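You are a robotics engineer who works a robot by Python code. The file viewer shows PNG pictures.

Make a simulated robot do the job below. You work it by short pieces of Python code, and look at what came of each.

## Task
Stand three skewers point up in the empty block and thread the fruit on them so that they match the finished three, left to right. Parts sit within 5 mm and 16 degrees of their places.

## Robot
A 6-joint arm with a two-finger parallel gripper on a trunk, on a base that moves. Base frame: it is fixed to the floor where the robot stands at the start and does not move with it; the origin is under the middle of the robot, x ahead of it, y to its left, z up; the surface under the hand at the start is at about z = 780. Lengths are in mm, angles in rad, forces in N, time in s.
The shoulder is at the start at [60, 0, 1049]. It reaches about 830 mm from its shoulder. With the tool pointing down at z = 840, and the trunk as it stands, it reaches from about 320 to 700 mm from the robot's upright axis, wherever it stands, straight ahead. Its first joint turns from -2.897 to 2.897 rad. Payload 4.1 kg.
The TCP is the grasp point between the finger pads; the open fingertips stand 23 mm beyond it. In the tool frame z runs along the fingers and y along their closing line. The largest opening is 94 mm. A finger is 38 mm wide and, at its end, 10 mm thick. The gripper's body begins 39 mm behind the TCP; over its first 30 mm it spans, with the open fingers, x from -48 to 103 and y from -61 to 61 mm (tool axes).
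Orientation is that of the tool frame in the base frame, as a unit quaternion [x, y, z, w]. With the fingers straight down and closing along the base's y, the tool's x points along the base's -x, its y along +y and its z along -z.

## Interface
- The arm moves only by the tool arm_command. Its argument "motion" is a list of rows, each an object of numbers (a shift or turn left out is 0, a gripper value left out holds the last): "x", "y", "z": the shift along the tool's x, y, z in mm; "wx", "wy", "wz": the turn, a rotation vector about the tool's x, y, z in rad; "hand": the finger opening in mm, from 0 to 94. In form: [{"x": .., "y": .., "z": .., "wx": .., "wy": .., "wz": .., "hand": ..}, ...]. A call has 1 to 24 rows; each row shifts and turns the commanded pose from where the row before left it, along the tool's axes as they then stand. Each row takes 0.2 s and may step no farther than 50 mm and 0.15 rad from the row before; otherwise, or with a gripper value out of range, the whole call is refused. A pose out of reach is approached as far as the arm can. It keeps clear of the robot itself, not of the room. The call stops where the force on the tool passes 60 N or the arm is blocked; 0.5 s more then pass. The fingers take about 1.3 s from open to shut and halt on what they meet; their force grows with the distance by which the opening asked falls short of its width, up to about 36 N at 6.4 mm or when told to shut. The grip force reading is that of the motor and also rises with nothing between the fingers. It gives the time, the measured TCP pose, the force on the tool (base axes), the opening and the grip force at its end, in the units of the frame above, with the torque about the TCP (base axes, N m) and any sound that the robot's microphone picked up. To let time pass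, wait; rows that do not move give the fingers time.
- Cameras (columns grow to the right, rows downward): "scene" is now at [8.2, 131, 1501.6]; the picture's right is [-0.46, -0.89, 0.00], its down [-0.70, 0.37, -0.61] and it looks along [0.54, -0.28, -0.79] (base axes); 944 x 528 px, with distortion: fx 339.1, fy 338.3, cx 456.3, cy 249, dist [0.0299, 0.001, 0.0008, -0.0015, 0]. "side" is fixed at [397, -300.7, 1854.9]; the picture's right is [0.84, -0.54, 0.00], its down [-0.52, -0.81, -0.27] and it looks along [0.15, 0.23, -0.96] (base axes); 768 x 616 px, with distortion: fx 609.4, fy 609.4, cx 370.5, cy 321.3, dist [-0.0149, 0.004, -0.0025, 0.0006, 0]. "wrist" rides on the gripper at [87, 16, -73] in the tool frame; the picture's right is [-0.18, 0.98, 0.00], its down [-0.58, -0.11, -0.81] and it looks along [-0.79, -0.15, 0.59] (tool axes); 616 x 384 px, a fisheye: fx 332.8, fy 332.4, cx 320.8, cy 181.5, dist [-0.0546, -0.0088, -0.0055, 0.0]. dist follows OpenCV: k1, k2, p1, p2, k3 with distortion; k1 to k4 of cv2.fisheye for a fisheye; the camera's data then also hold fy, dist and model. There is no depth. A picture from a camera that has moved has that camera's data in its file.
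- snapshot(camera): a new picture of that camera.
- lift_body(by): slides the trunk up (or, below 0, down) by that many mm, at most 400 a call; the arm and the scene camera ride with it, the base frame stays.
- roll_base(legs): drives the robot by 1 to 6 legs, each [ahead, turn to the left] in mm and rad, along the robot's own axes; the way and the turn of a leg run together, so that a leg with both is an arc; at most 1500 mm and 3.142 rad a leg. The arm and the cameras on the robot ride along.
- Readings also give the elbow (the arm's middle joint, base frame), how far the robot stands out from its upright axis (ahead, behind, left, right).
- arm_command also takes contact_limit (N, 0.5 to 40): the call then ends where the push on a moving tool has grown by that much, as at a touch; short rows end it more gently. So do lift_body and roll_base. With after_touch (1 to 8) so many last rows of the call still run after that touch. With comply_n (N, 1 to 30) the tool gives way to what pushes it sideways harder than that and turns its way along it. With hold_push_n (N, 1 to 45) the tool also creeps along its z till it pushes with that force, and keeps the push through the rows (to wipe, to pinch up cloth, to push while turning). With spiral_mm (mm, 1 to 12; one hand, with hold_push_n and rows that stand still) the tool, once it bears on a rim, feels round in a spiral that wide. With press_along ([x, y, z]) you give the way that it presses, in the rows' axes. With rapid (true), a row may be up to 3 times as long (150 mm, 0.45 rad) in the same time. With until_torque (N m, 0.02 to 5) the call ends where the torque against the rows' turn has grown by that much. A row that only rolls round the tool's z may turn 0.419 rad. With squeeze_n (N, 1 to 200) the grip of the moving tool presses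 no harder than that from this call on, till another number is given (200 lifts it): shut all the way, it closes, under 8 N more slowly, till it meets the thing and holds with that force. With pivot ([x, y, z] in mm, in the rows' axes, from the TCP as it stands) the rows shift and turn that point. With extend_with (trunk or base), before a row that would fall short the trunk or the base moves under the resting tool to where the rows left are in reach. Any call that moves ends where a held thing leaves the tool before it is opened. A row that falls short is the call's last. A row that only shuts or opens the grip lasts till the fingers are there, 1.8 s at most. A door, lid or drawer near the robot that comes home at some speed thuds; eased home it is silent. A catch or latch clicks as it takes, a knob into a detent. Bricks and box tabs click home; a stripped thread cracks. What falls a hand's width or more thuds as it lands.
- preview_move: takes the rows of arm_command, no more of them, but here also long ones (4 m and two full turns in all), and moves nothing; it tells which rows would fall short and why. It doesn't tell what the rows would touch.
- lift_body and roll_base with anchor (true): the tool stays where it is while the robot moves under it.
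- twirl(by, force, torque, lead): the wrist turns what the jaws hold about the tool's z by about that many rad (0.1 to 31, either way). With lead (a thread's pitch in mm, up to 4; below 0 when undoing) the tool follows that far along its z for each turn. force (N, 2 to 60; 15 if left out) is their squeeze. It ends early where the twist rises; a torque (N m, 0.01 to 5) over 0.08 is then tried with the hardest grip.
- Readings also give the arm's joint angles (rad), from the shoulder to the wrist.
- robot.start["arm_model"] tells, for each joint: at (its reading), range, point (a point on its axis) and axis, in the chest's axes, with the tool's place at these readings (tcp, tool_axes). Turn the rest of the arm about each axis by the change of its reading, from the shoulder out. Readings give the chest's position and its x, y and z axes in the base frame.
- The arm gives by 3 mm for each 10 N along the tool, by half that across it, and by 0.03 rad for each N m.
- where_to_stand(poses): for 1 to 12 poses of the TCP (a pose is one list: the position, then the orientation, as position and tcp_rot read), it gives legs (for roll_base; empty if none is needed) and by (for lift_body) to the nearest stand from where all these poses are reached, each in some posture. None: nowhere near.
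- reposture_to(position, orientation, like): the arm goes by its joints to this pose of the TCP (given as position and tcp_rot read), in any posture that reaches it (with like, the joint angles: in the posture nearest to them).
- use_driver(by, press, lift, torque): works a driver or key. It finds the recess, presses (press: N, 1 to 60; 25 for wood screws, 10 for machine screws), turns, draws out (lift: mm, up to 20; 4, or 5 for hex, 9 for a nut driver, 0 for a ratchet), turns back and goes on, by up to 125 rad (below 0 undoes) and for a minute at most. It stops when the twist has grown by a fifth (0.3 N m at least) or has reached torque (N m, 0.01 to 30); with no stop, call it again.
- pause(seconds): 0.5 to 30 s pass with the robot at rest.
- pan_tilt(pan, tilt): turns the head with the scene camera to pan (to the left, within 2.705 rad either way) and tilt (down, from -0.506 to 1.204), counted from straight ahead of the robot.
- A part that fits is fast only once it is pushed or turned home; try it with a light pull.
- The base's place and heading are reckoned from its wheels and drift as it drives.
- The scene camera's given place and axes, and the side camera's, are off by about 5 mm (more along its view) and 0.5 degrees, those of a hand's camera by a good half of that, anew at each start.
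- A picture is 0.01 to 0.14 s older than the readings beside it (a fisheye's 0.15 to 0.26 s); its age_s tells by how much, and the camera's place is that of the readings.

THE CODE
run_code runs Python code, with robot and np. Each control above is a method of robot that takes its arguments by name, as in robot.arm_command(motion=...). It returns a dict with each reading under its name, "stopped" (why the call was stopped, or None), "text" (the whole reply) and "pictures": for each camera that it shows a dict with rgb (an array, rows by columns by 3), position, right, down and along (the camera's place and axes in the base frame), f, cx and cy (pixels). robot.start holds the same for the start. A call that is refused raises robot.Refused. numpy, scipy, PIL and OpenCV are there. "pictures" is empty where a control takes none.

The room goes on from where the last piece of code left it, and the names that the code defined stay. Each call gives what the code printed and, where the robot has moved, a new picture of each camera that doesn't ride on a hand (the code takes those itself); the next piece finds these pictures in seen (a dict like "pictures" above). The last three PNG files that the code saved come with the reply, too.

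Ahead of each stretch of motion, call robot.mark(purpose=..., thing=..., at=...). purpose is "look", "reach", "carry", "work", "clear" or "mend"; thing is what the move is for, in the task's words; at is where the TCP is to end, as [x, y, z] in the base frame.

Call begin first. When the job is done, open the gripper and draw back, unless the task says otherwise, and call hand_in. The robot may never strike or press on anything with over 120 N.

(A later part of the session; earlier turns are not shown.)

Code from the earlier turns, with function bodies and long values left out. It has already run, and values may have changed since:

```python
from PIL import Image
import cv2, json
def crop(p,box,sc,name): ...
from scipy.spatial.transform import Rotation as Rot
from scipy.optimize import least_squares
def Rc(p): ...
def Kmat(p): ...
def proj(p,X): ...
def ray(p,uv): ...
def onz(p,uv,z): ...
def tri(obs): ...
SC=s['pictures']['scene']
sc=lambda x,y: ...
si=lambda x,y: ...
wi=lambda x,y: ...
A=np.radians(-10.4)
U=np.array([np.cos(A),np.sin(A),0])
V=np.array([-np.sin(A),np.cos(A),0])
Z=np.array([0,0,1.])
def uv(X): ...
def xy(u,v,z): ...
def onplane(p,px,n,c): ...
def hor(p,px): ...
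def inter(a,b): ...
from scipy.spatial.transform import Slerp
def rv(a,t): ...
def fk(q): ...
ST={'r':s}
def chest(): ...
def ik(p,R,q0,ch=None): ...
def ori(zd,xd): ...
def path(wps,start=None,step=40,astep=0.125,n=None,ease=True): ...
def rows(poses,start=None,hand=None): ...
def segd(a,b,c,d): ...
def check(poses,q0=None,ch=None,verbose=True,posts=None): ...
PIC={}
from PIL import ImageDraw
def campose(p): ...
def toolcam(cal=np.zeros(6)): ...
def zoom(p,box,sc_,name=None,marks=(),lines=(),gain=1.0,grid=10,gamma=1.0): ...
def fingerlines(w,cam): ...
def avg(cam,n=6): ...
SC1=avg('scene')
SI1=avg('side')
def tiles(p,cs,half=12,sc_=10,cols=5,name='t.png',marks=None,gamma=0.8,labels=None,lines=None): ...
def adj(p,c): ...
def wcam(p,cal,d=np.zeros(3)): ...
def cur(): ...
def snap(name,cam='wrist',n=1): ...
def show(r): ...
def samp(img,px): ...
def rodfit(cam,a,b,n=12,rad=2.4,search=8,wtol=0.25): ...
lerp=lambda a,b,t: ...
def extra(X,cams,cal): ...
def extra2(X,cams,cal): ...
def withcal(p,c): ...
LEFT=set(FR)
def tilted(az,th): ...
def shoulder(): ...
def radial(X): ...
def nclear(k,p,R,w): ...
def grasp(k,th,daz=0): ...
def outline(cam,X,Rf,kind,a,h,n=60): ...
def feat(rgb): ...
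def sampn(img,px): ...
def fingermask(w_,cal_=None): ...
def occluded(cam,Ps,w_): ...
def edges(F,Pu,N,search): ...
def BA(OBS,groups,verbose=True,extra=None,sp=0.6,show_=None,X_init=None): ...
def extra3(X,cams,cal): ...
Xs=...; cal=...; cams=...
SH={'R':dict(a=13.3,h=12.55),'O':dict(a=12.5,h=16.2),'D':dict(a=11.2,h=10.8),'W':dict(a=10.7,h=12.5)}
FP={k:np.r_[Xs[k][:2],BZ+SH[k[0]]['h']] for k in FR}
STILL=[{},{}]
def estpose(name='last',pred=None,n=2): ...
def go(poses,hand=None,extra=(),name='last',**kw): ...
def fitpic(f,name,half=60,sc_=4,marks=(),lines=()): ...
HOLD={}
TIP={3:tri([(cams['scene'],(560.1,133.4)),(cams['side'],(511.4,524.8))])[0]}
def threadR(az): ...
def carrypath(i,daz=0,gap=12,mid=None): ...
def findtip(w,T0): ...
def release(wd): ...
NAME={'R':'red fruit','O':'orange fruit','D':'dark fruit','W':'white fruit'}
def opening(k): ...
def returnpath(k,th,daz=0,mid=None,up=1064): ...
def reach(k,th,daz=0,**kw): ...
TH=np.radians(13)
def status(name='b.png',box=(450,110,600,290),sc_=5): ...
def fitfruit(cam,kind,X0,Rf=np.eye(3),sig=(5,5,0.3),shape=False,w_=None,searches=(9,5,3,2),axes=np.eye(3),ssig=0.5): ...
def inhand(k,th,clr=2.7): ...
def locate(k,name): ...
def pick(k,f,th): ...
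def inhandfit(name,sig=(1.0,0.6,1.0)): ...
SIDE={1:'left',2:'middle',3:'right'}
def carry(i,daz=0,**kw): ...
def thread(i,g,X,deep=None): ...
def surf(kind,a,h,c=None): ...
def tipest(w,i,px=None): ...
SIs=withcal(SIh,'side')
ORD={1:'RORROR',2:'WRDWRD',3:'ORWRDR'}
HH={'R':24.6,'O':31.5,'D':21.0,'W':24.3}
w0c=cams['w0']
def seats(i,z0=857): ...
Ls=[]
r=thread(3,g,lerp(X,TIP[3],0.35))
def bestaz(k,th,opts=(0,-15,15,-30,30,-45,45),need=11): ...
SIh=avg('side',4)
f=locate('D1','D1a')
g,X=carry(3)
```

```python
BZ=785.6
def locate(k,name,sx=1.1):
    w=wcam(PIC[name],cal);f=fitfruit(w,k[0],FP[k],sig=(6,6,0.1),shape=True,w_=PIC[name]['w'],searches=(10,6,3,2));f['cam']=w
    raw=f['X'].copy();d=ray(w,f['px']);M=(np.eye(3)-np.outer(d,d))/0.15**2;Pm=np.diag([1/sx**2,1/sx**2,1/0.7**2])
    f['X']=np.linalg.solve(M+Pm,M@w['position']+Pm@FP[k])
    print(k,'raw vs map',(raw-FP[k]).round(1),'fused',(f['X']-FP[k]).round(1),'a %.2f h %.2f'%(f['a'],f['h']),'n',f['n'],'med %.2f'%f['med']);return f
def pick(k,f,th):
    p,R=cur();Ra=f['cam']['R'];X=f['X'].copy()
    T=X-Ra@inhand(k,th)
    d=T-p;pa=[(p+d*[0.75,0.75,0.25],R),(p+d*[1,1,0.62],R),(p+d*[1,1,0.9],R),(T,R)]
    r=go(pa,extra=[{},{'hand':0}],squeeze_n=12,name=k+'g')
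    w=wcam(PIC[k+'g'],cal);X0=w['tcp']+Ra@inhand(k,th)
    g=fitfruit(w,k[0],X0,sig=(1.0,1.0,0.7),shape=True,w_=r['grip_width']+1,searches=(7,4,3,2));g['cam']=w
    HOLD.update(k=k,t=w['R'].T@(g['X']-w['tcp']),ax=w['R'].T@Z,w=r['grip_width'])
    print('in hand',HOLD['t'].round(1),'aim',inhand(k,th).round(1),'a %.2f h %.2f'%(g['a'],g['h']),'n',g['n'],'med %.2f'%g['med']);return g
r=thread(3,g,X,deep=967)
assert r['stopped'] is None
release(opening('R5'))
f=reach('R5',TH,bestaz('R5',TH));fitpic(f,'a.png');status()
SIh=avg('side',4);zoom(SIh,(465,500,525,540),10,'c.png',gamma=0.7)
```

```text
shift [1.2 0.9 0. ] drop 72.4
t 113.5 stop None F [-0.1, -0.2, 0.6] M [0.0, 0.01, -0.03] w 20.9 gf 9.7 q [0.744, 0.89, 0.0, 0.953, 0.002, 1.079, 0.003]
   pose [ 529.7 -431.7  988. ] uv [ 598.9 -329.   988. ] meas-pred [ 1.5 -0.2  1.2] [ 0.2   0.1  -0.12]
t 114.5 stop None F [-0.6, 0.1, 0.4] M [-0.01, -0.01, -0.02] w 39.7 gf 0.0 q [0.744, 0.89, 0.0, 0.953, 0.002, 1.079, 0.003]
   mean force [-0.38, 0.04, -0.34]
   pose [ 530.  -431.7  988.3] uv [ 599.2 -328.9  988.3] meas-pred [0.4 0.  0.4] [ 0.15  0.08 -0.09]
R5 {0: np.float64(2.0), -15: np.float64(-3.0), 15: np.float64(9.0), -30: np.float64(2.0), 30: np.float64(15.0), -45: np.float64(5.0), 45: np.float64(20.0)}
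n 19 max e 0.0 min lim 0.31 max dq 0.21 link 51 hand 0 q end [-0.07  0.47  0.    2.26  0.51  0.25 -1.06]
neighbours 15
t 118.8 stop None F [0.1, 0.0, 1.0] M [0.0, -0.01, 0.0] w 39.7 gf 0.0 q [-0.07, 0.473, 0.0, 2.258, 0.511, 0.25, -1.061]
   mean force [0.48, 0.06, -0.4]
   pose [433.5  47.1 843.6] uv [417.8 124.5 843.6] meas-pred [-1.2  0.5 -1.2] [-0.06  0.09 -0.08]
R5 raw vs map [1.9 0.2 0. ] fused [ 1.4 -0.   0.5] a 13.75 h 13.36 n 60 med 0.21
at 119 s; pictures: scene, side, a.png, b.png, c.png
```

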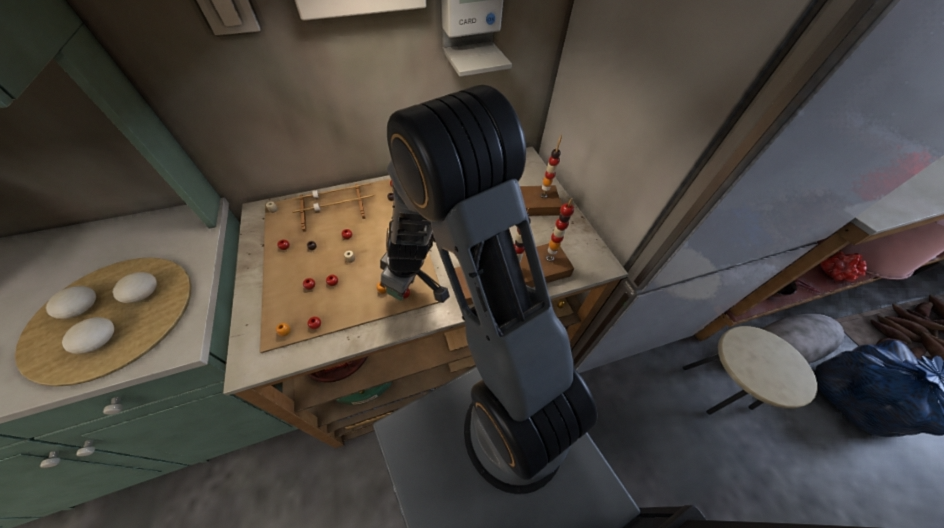

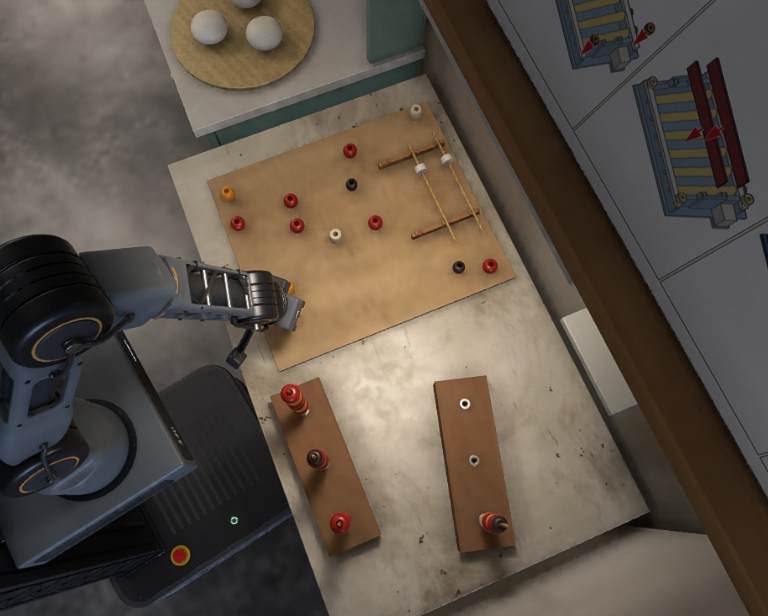

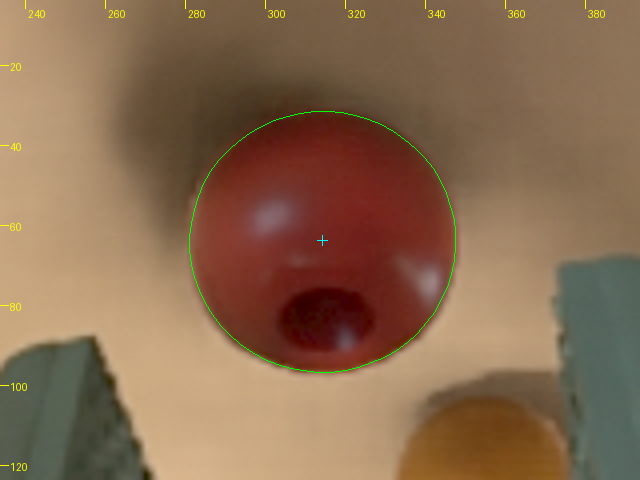

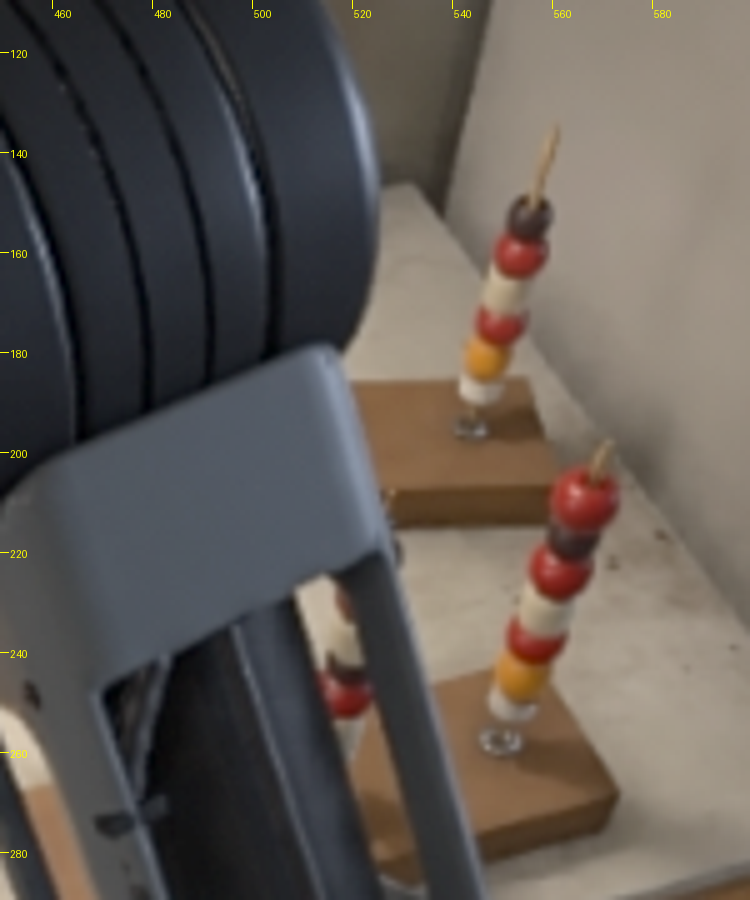

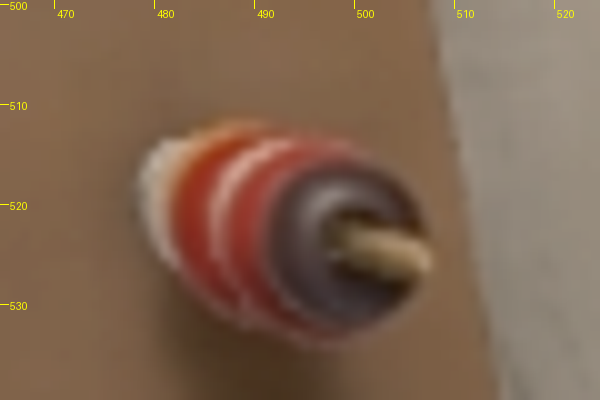

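```python
def clearance(poses,posts,q0=None,ch=None):
    q=np.array(q0 if q0 is not None else ST['r']['joint angles']);dl=dh=999;me=0
    p0,R0=poses[0];dense=[]
    for p,R in poses:
        dense+=[((p+p0)/2,R),(p,R)];p0=p
    for p,R in dense:
        q,e,pts_=ik(p,R,q,ch);me=max(me,e)
        for f_ in posts:
            a,b=np.r_[f_[:2],800],np.r_[f_[:2],1022]
            dl=min(dl,segd(pts_[1],pts_[3],a,b),segd(pts_[4],pts_[5],a,b),segd(pts_[3],pts_[4],a,b),segd(pts_[5],p-90*R[:,2],a,b))
            X=(a+np.linspace(0,1,60)[:,None]*(b-a)-p)@R
            for lo,hi in (((-48,-61,-110),(32,61,-39)),((20,-5,-125),(106,36,-58)),((-19,-38,-39),(19,38,30))):
                dh=min(dh,np.linalg.norm(np.maximum(0,np.maximum(np.array(lo)-X,X-np.array(hi))),axis=1).min())
    return dl,dh,me
FINP=[Xs['t1'],Xs['t2'],Xs['t3']]
def safe(pa,skip=None,hmin=22):
    dl,dh,me=clearance(pa,FINP+[TIP[j] for j in TIP if j!=skip]);print('clear: link %.0f hand %.0f ik %.1f'%(dl,dh,me));assert dl>68 and dh>hmin and me<0.5
def carry(i,daz=0,hmin=22,**kw):
    k=HOLD['k'];pa,H=carrypath(i,daz,**kw);check(pa,posts=[TIP[i]],verbose=False);safe(pa,i,hmin)
    robot.mark(purpose='carry',thing=NAME[k[0]]+' onto the '+SIDE[i]+' skewer',at=[float(a) for a in H-[0,0,72]])
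    r=run(pa,name=k+'h');assert r['stopped'] is None
    g=inhandfit(k+'h');w=g['cam'];X,px=tipest(w,i);print('offset',(X-g['X']).round(1))
    zoom(w,(240,0,400,180),4,'c.png',marks=[g['px'],px],lines=[np.r_[g['Pu'],g['Pu'][:1]]],gamma=0.7,grid=20)
    return g,X
def run(pa,hand=None,name='last'):
    if len(pa)<=22: return go(pa,hand=hand,extra=STILL,name=name)
    if len(pa)<=24:
        r=go(pa,hand=hand,name=name);r=robot.pause(seconds=0.5);ST['r']=r;estpose(name,cur());return r
    raise ValueError('path too long %d'%len(pa))
g=pick('R5',f,TH);fitpic(g,'b.png')
assert 24<ST['r']['grip_width']<29
g,X=carry(3,mid=xy(535,0,1040))
```

```text
t 121.4 stop None F [-0.7, -0.2, 0.8] M [-0.04, -0.01, 0.0] w 27.0 gf 10.4 q [-0.068, 0.562, 0.0, 2.238, 0.679, 0.194, -1.236]
   mean force [-0.09, 0.06, -0.14]
   pose [435.1  46.8 815.7] uv [419.6 124.5 815.7] meas-pred [-0.8  0.   0.2] [-0.08  0.07  0.01]
in hand [ 6.7 -0.1 17.1] aim [ 5.9  0.  16.8] a 13.55 h 13.19 n 60 med 0.25
n 19 max e 0.0 min lim 0.31 max dq 0.19 link 111 hand 17 q end [ 0.75  0.85  0.    0.8  -0.    1.26  0.  ]
clear: link 143 hand 50 ik 0.0
t 125.8 stop None F [0.5, 1.0, 0.2] M [0.04, 0.01, -0.04] w 27.0 gf 9.4 q [0.745, 0.845, 0.0, 0.813, 0.0, 1.258, 0.0]
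   mean force [-0.46, -0.46, -0.1]
   pose [ 527.6 -431.2 1063.8] uv [ 596.8 -328.9 1063.8] meas-pred [-0.6  0.9  0.1] [-0.07 -0.13  0.08]
in hand now [ 6.7 -0.  17.2] was [ 6.7 -0.1 17.1] a 13.62 h 13.17 n 60 med 0.20 axis [-0.002  0.001  1.   ]
tip px [317.9  64.1] X [ 526.1 -429.6 1020.4] vs map [ 0.2  0.4 -0. ]
offset [  0.5  -0.2 -25.2]
at 126 s; pictures: scene, side, b.png, c.png
```

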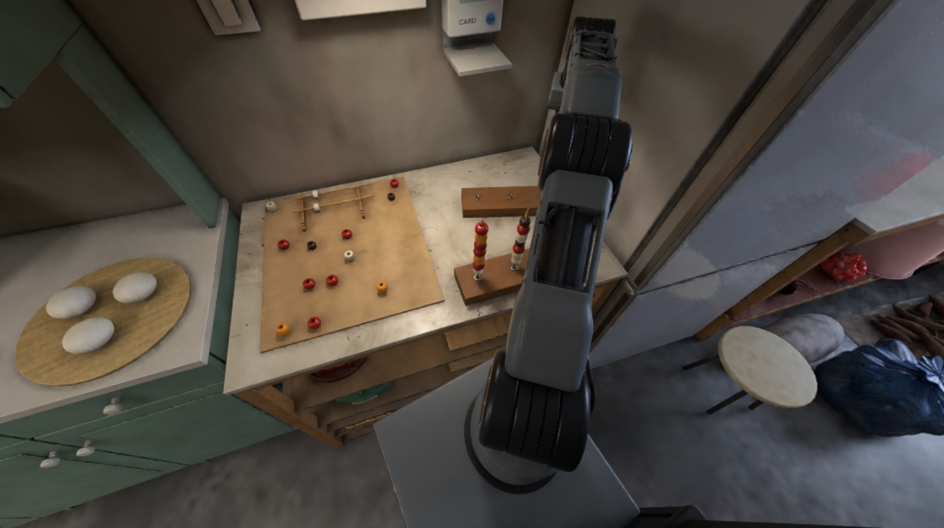

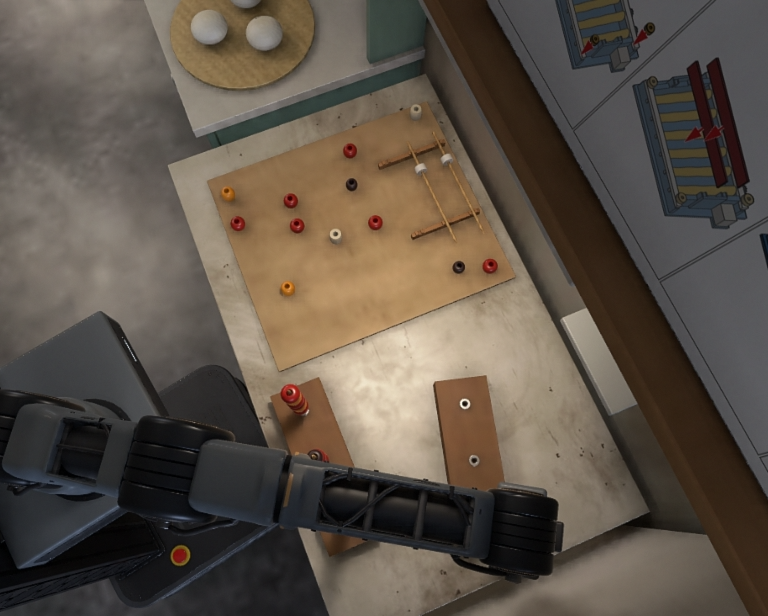

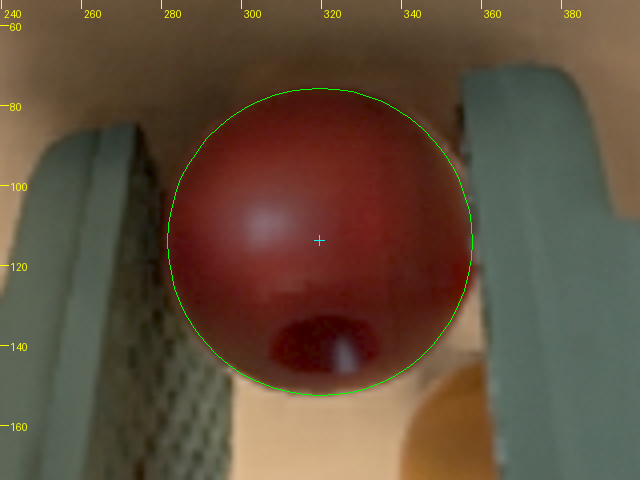

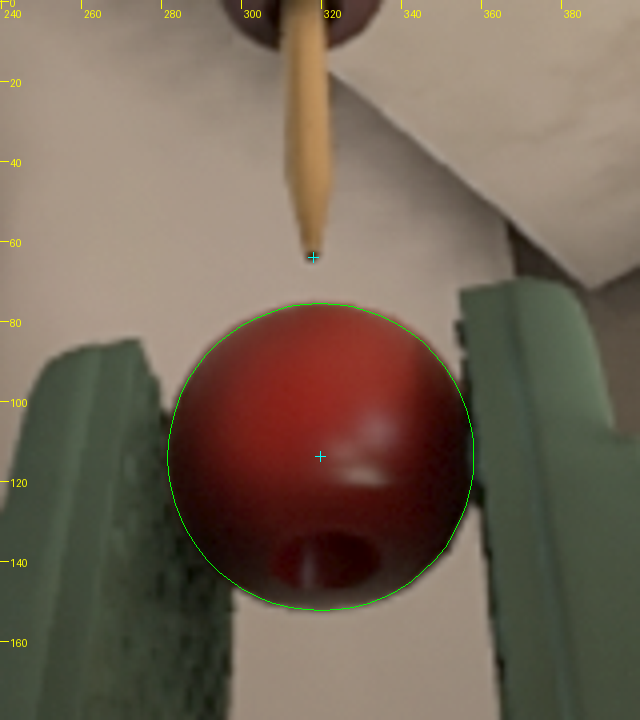

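```python
r=thread(3,g,X,deep=988.5)
assert r['stopped'] is None
release(40)
def topview(cam,z,ur=(-700,700),vr=(-800,900),s_=0.6):
    us=np.arange(ur[1],ur[0],-1/s_);vs=np.arange(vr[1],vr[0],-1/s_);UU,VV=np.meshgrid(us,vs,indexing='ij')
    Xw=UU[...,None]*U+VV[...,None]*V+z*Z;Y=(Xw.reshape(-1,3)-cam['position'])@Rc(cam).T
    px=proj(cam,Xw.reshape(-1,3));px[(Y[:,2]<0.35*np.linalg.norm(Y,axis=1))]=-100;px=px.reshape(*UU.shape,2).astype(np.float32)
    im=Image.fromarray((255*(cv2.remap(cam['rgb'],px[...,0],px[...,1],cv2.INTER_CUBIC)/255.)**0.6).astype(np.uint8));d=ImageDraw.Draw(im)
    T=lambda u_,v_:((vr[1]-v_)*s_,(ur[1]-u_)*s_)
    for u_ in range(-(-ur[0]//100)*100,ur[1]+1,100):
        for v_ in range(-(-vr[0]//100)*100,vr[1]+1,100):
            x,y=T(u_,v_);d.line([x-2,y,x+2,y],fill=(0,255,255));d.line([x,y-2,x,y+2],fill=(0,255,255))
        d.text((2,T(u_,0)[1]),str(u_),fill=(255,255,0))
    for v_ in range(-(-vr[0]//100)*100,vr[1]+1,100): d.text((T(0,v_)[0],2),str(v_),fill=(255,255,0))
    return im,d,T
topview(withcal(SI1,'side'),0)[0].save('a.png')
topview(withcal(SC1,'scene'),0,vr=(-1100,900))[0].save('b.png')
zoom(SI1,(90,340,320,616),5,'c.png',gamma=0.45,grid=20)
```

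```text
shift [ 0.5 -0.2  0. ] drop 57.1
t 128.5 stop None F [-0.1, 0.2, 0.0] M [-0.01, 0.01, 0.03] w 27.0 gf 9.4 q [0.744, 0.871, 0.0, 0.934, 0.0, 1.112, 0.0]
   pose [ 528.9 -431.7 1006.9] uv [ 598.2 -329.2 1006.9] meas-pred [ 1.1 -0.4  0.2] [ 0.05 -0.12  0.07]
t 129.3 stop None F [-0.3, 0.2, 0.0] M [-0.02, -0.04, 0.0] w 39.8 gf 0.0 q [0.744, 0.871, 0.0, 0.932, 0.0, 1.112, 0.0]
   mean force [-0.26, 0.15, 0.03]
   pose [ 529.2 -431.9 1007.1] uv [ 598.5 -329.2 1007.1] meas-pred [ 0.4 -0.2  0.2] [ 0.04 -0.09  0.05]
at 129 s; pictures: scene, side, a.png, b.png, c.png
```

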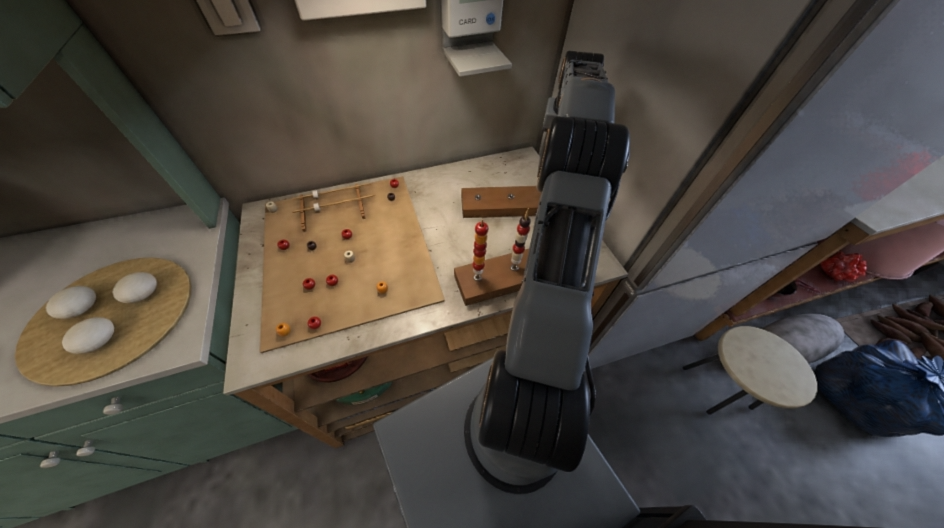

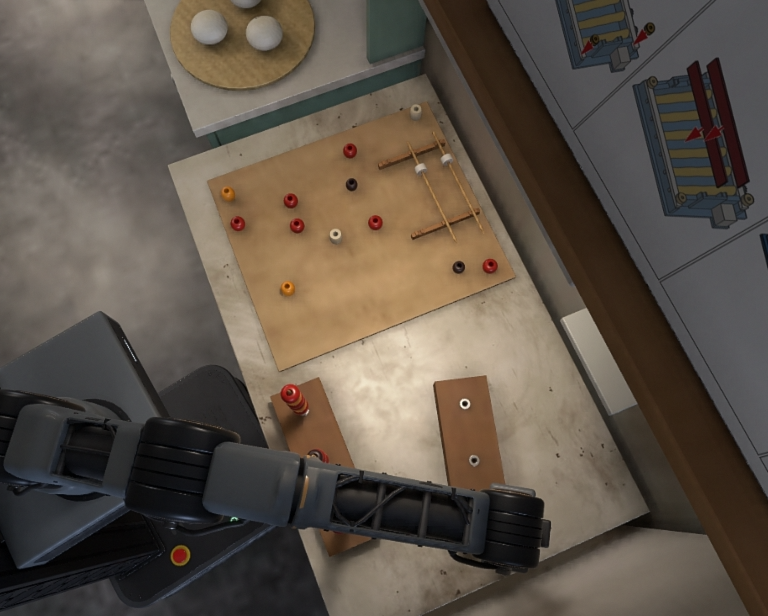

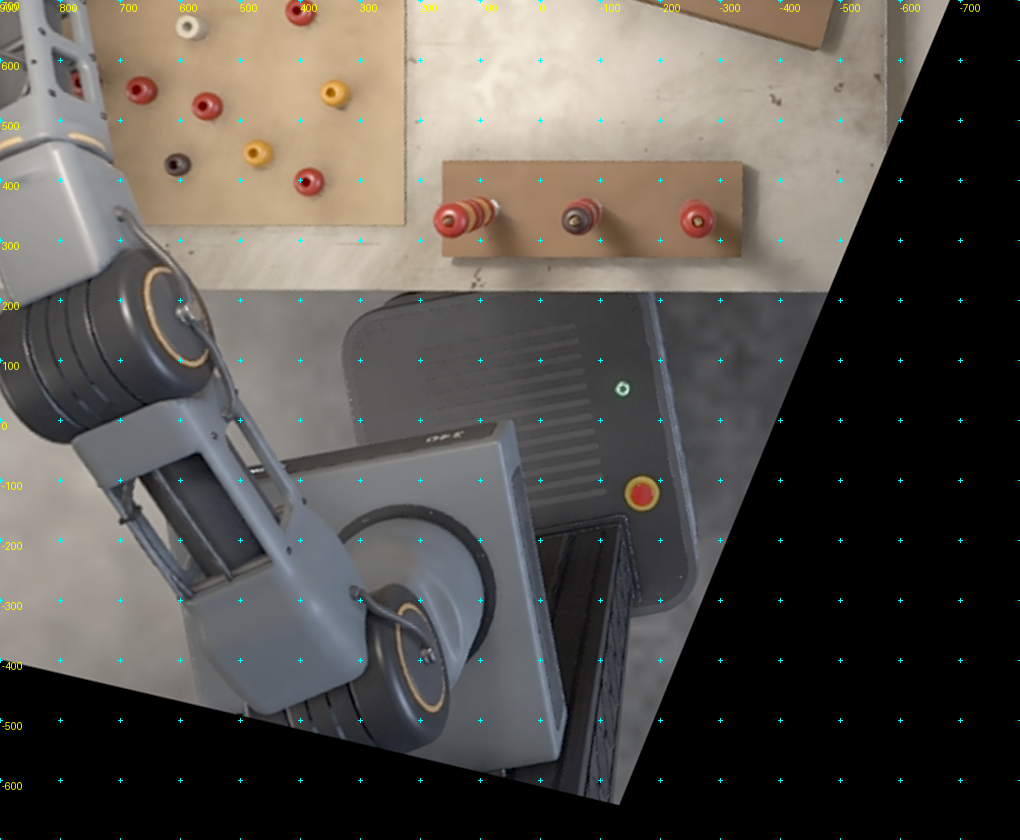

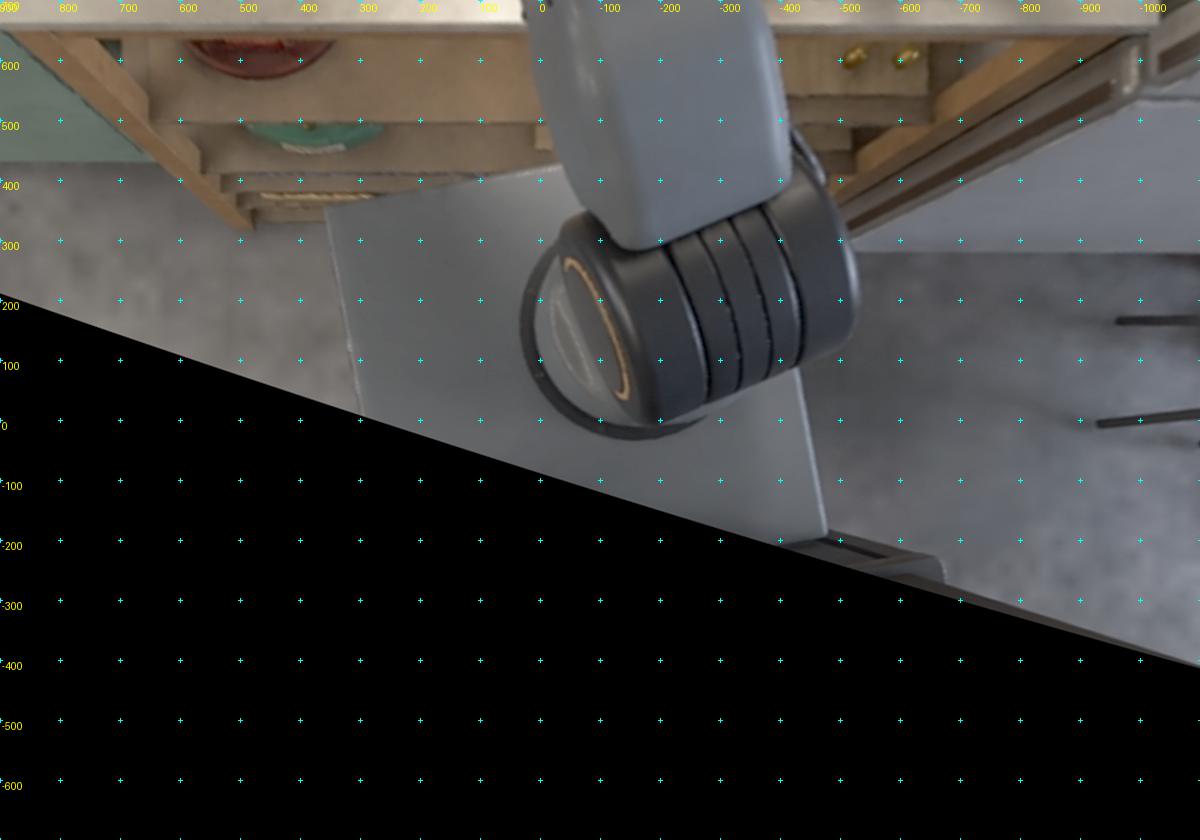

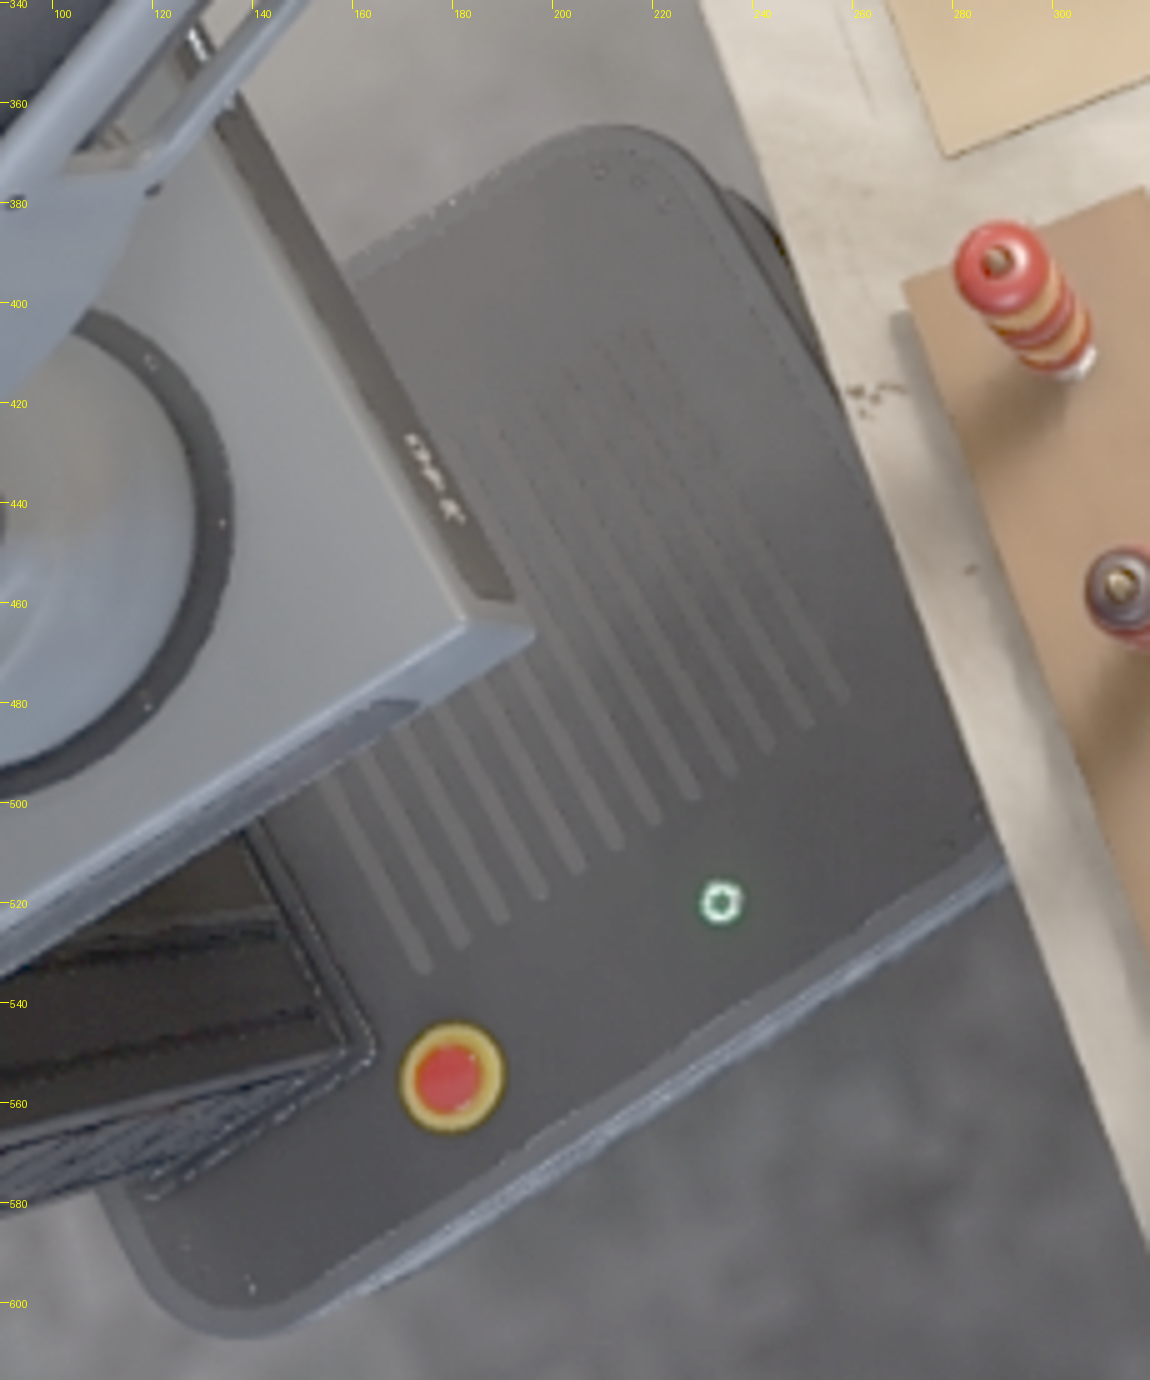

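```python
sd_=cams['side'];cz=lambda x,y:(90+x/5,340+y/5)
for z in (150,200,250,300):
    print(z,'left',onz(sd_,cz(400,228),z)[1].round(),'right',onz(sd_,cz(600,1135),z)[1].round(),'front',onz(sd_,cz(790,300),z)[0].round(),'rear',onz(sd_,cz(105,1230),z)[0].round(),'bumper',onz(sd_,cz(780,245),z-100)[:2].round())
def stand(u0,v0,zs=1049.2,h=A): 
    C=rv(Z,h);return xy(u0,v0,zs)+C@[5.4,0.2,0],C
def wristd(p,R,ch):
    sh=ch[0]+ch[1]@[60,0,0];return np.linalg.norm(p-177*R[:,2]-sh)
H2=Xs['h2']+[1,0,0];H1=Xs['h1']+[1,0,0]
for u0,v0 in ((38,170),(38,200),(38,230)):
    ch=stand(u0,v0);sh=ch[0]+ch[1]@[60,0,0];out={}
    def rad(X): d=X-sh;return np.arctan2(d[1],d[0])
    for k in ('W2','R9','D3','R8'):
        for t in range(0,50):
            R=tilted(rad(FP[k]),np.radians(t));G=FP[k]-R@inhand(k,np.radians(t))
            if wristd(G,R,ch)<643: out[k]=t;break
    for n,X in (('h1',H1),('h2',H2)):
        for t in range(0,50):
            R=tilted(rad(X),np.radians(t));G=np.r_[X[:2],1052]-R@inhand('R',np.radians(t))
            if wristd(G,R,ch)<641: out[n]=t;break
    for n,u_ in (('sk2',766.9),('sk3',821.8)):
        for t in range(0,50):
            R=ori(np.sin(np.radians(t))*U-np.cos(np.radians(t))*Z,-V);G=xy(u_,250,802)-16*R[:,2]
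            if wristd(G,R,ch)<644: out[n]=t;break
    print(u0,v0,out)
```

```text
150 left 257.0 right -226.0 front 249.0 rear -294.0 bumper [252. 157.]
200 left 240.0 right -228.0 front 254.0 rear -273.0 bumper [256. 145.]
250 left 224.0 right -230.0 front 258.0 rear -253.0 bumper [260. 132.]
300 left 208.0 right -233.0 front 262.0 rear -233.0 bumper [264. 119.]
38 170 {'W2': 39, 'R9': 24, 'D3': 5, 'R8': 0, 'h1': 8, 'h2': 17, 'sk2': 9, 'sk3': 26}
38 200 {'W2': 36, 'R9': 26, 'D3': 7, 'R8': 0, 'h1': 13, 'h2': 23, 'sk2': 8, 'sk3': 25}
38 230 {'W2': 33, 'R9': 28, 'D3': 8, 'R8': 0, 'h1': 18, 'h2': 29, 'sk2': 7, 'sk3': 25}
at 129 s; pictures: none, as the robot has not moved
```

```python
p,R=cur()
Rt=ori(np.array([np.sin(0.1),0,-np.cos(0.1)]),[0,-1,0]);T=np.array([440,0,1110.])
sl=Slerp([0,1],Rot.from_matrix([R,Rt]))
pa=path([(p+[0,0,48],R),(lerp(p,T,0.25)*[1,1,0]+[0,0,1095],sl(0.2).as_matrix()),(T,Rt)])
check(pa,posts=FINP,verbose=False);safe(pa,3)
robot.mark(purpose='clear',thing='right skewer',at=[float(a) for a in T])
r=go(pa,hand={5:30},name='trav')
SCb=avg('scene',4);SIb=avg('side',4)
zoom(SCb,(520,115,600,280),6,'a.png',gamma=0.7,grid=20)
```

```text
n 22 max e 0.0 min lim 0.65 max dq 0.17 link 173 hand 76 q end [ 0.   -0.01  0.    1.92  0.    1.14 -1.57]
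clear: link 189 hand 73 ik 0.0
t 134.2 stop None F [0.3, 0.8, 0.5] M [0.0, -0.01, 0.01] w 29.6 gf 0.1 q [-0.003, -0.016, 0.0, 1.916, -0.002, 1.136, -1.569]
   pose [ 440.     0.8 1110.1] uv [ 432.6   80.2 1110.1] meas-pred [-0.1  1.1  0.1] [-0.19 -0.25  0.08]
at 134 s; pictures: scene, side, a.png
```

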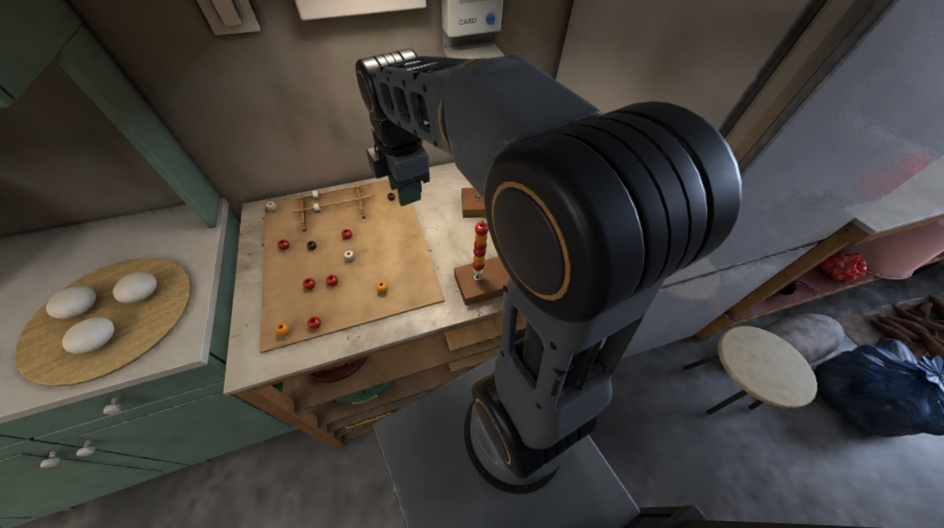

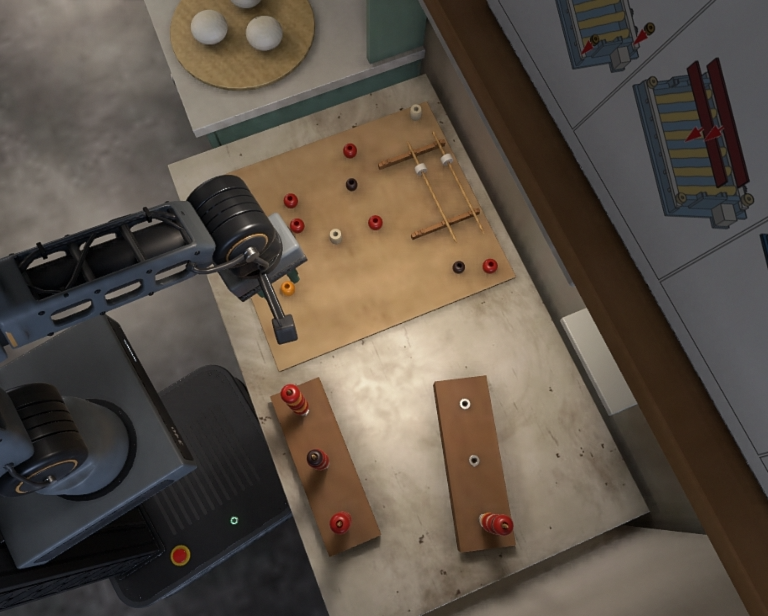

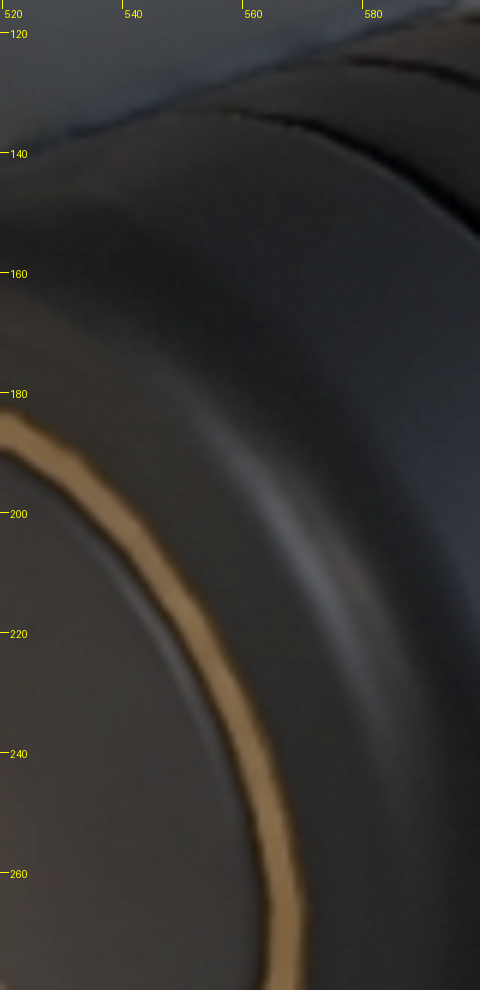

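```python
SCD=cams['scene']['position']-SC['position'];SCR=Rc(cams['scene'])@Rc(SC).T
def scenecam(n=4):
    p=avg('scene',n);M=SCR@Rc(p);p['position']=p['position']+chest()[1]@SCD;p['right'],p['down'],p['along']=M;return p
robot.mark(purpose='reach',thing='far skewers and fruit',at=[float(a) for a in xy(487,185,1110)])
r=robot.roll_base(legs=[[-55,0],[0,np.radians(85-10.46)],[197,0],[0,-np.radians(85)]]);ST['r']=r;print(r['text'])
r=robot.pause(seconds=0.5) if False else r
S2=scenecam();print(S2['position'],S2['age_s'])
zoom(S2,(200,120,700,420),2,'a.png',marks=proj(S2,[FP[k] for k in LEFT]),grid=20)
```

```text
t: 142.9
position: [436.2, 90.5, 1110.8]
tcp_rot: [-0.624, 0.78, -0.04, 0.03]
force: [-0.2, -0.1, 0.4]
moment: [0.0, -0.01, 0.01]
grip_width: 29.6
grasp_force: 0.0
joint angles: [-0.002, -0.016, 0.0, 1.916, -0.002, 1.14, -1.569]
elbow: [96.9, 166.4, 1359.8]
trunk travel left (down, up): [-479.0, 111.0]
robot x, y, heading: [9.5, 186.3, -0.22]
stands out: [484.0, 260.0, 268.0, 268.0]
chest position: [6.5, 186.3, 1049.4]
chest axes: [[0.9754, -0.2205, 0.0], [0.2205, 0.9754, -0.0001], [0.0, 0.0001, 1.0]]
head pan, tilt: [-0.478, 0.916]
[  45.851  310.979 1498.659] 0.104
at 143 s; pictures: scene, side, a.png
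```

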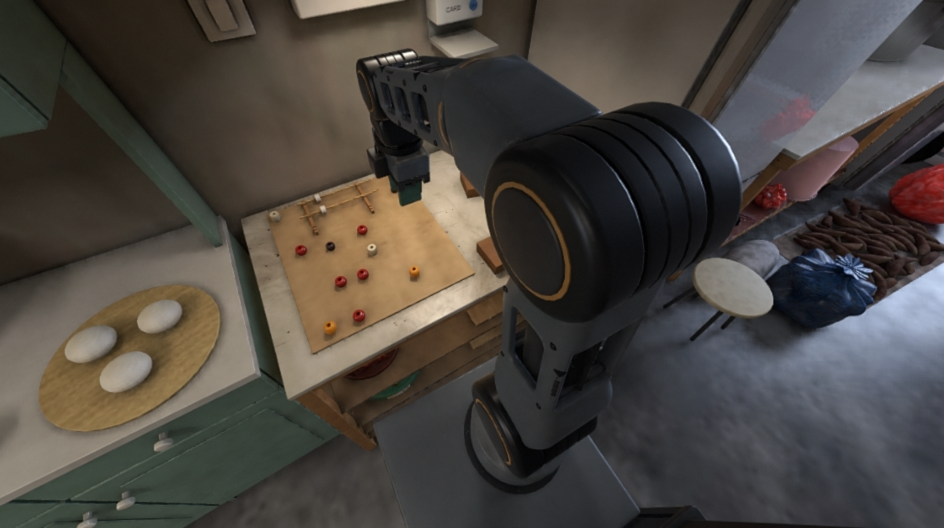

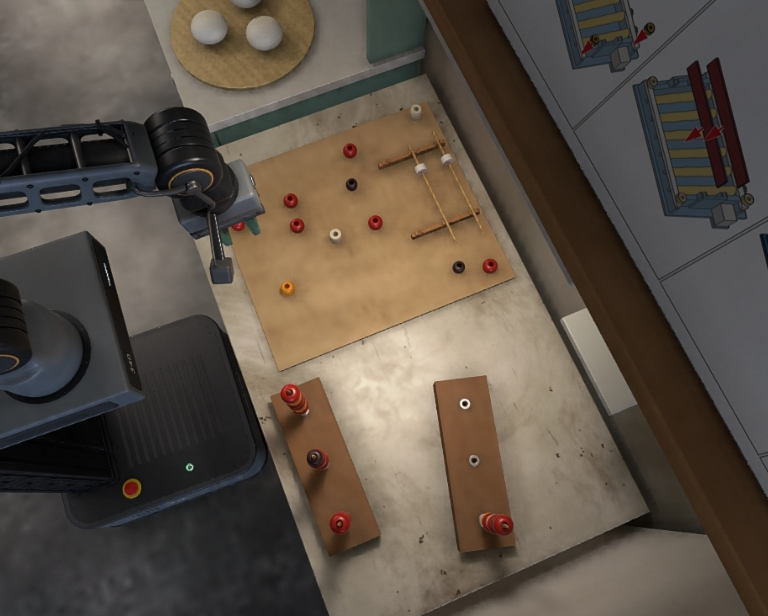

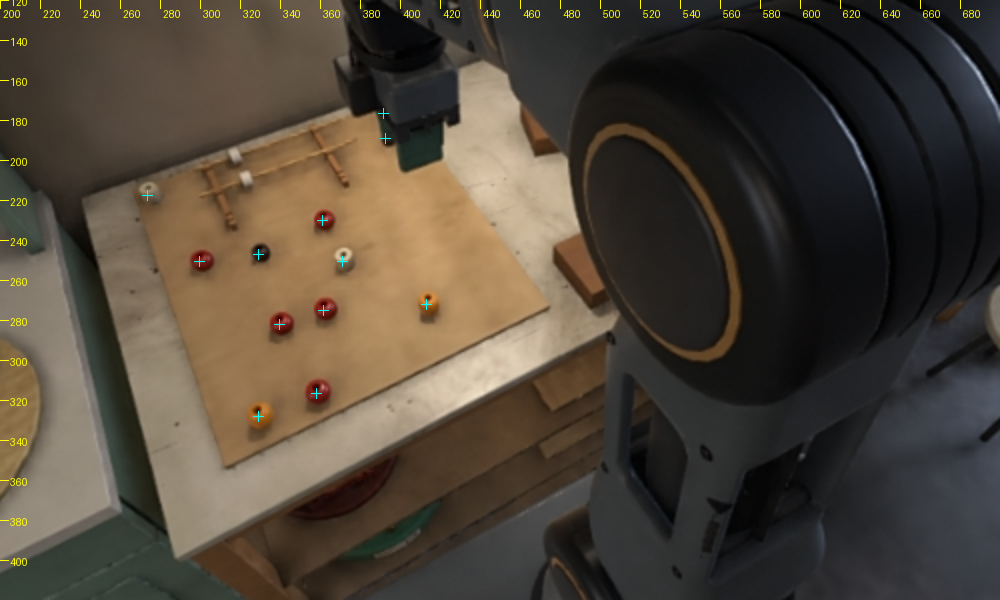

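```python
def register(S,keys,X=None):
    """planar rigid map old world -> present base frame, from fruit seen by the scene camera"""
    ob={}
    for k in keys:
        f_=fitfruit(S,k[0],FP[k],sig=(4,4,0.1),searches=(3,2,1.5),shape=True,ssig=0.4)
        if f_['med']<0.3: ob[k]=f_['X']
    a=np.array([FP[k] for k in ob]);b=np.array(list(ob.values()));c=a.mean(0)
    so=least_squares(lambda x:((a-c)@rv(Z,x[2]).T+c+[x[0],x[1],0]-b)[:,:2].ravel(),np.zeros(3),loss='soft_l1',f_scale=0.6)
    print(list(ob),'shift',so.x[:2].round(2),'turn deg',np.degrees(so.x[2]).round(3),'res',so.fun.round(1))
    return lambda X:(np.array(X)-c)@rv(Z,so.x[2]).T+c+[so.x[0],so.x[1],0],so.x[2]
vis=['O1','O2','R1','R2','R3','R7','R8','D2','W1']
T0_,_=register(withcal(SCb,'scene'),vis)
T1_,dh=register(S2,vis)
ch=np.array(ST['r']['chest position']);print('chest true uv',uv(2*ch-T1_(ch)))
SI2=withcal(avg('side',4),'side')
im,d,T=topview(SI2,240,ur=(-350,400),vr=(-200,550),s_=1.4)
C=chest()[1];c0=2*ch-T1_(ch)
d.line([T(*uv(c0+C@np.array(a))[:2]) for a in [(255,228,0),(255,-228,0),(-255,-228,0),(-255,228,0),(255,228,0)]],fill=(0,255,0));im.save('a.png')
im,d,T=topview(S2,0,ur=(100,800),vr=(-300,700),s_=1.1);im.save('b.png')
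for n,a,b in (('leg foot',(340,447),(373,451)),):
    print(n,uv(onz(cams['scene'],a,0)),uv(onz(S2,b,0)))
```

```text
['R1', 'R2', 'R3', 'R7', 'R8', 'D2', 'W1'] shift [-0.21  0.01] turn deg 0.006 res [-0.1 -0.1  0.3  0.1 -0.2 -0.   0.8  0.1  0.3  0.1 -0.2 -0.1 -1.2 -0.1]
['R1', 'R2', 'R3', 'R8', 'D2', 'W1'] shift [ 0.21 -3.01] turn deg -0.047 res [-0.3 -0.3  0.2 -0.   0.2 -0.1  0.6  0.1 -0.1 -0.  -0.8  0.3]
chest true uv [ -27.885  186.867 1049.4  ]
leg foot [314.514 489.49    0.   ] [310.598 490.58    0.   ]
at 143 s; pictures: a.png, b.png
```

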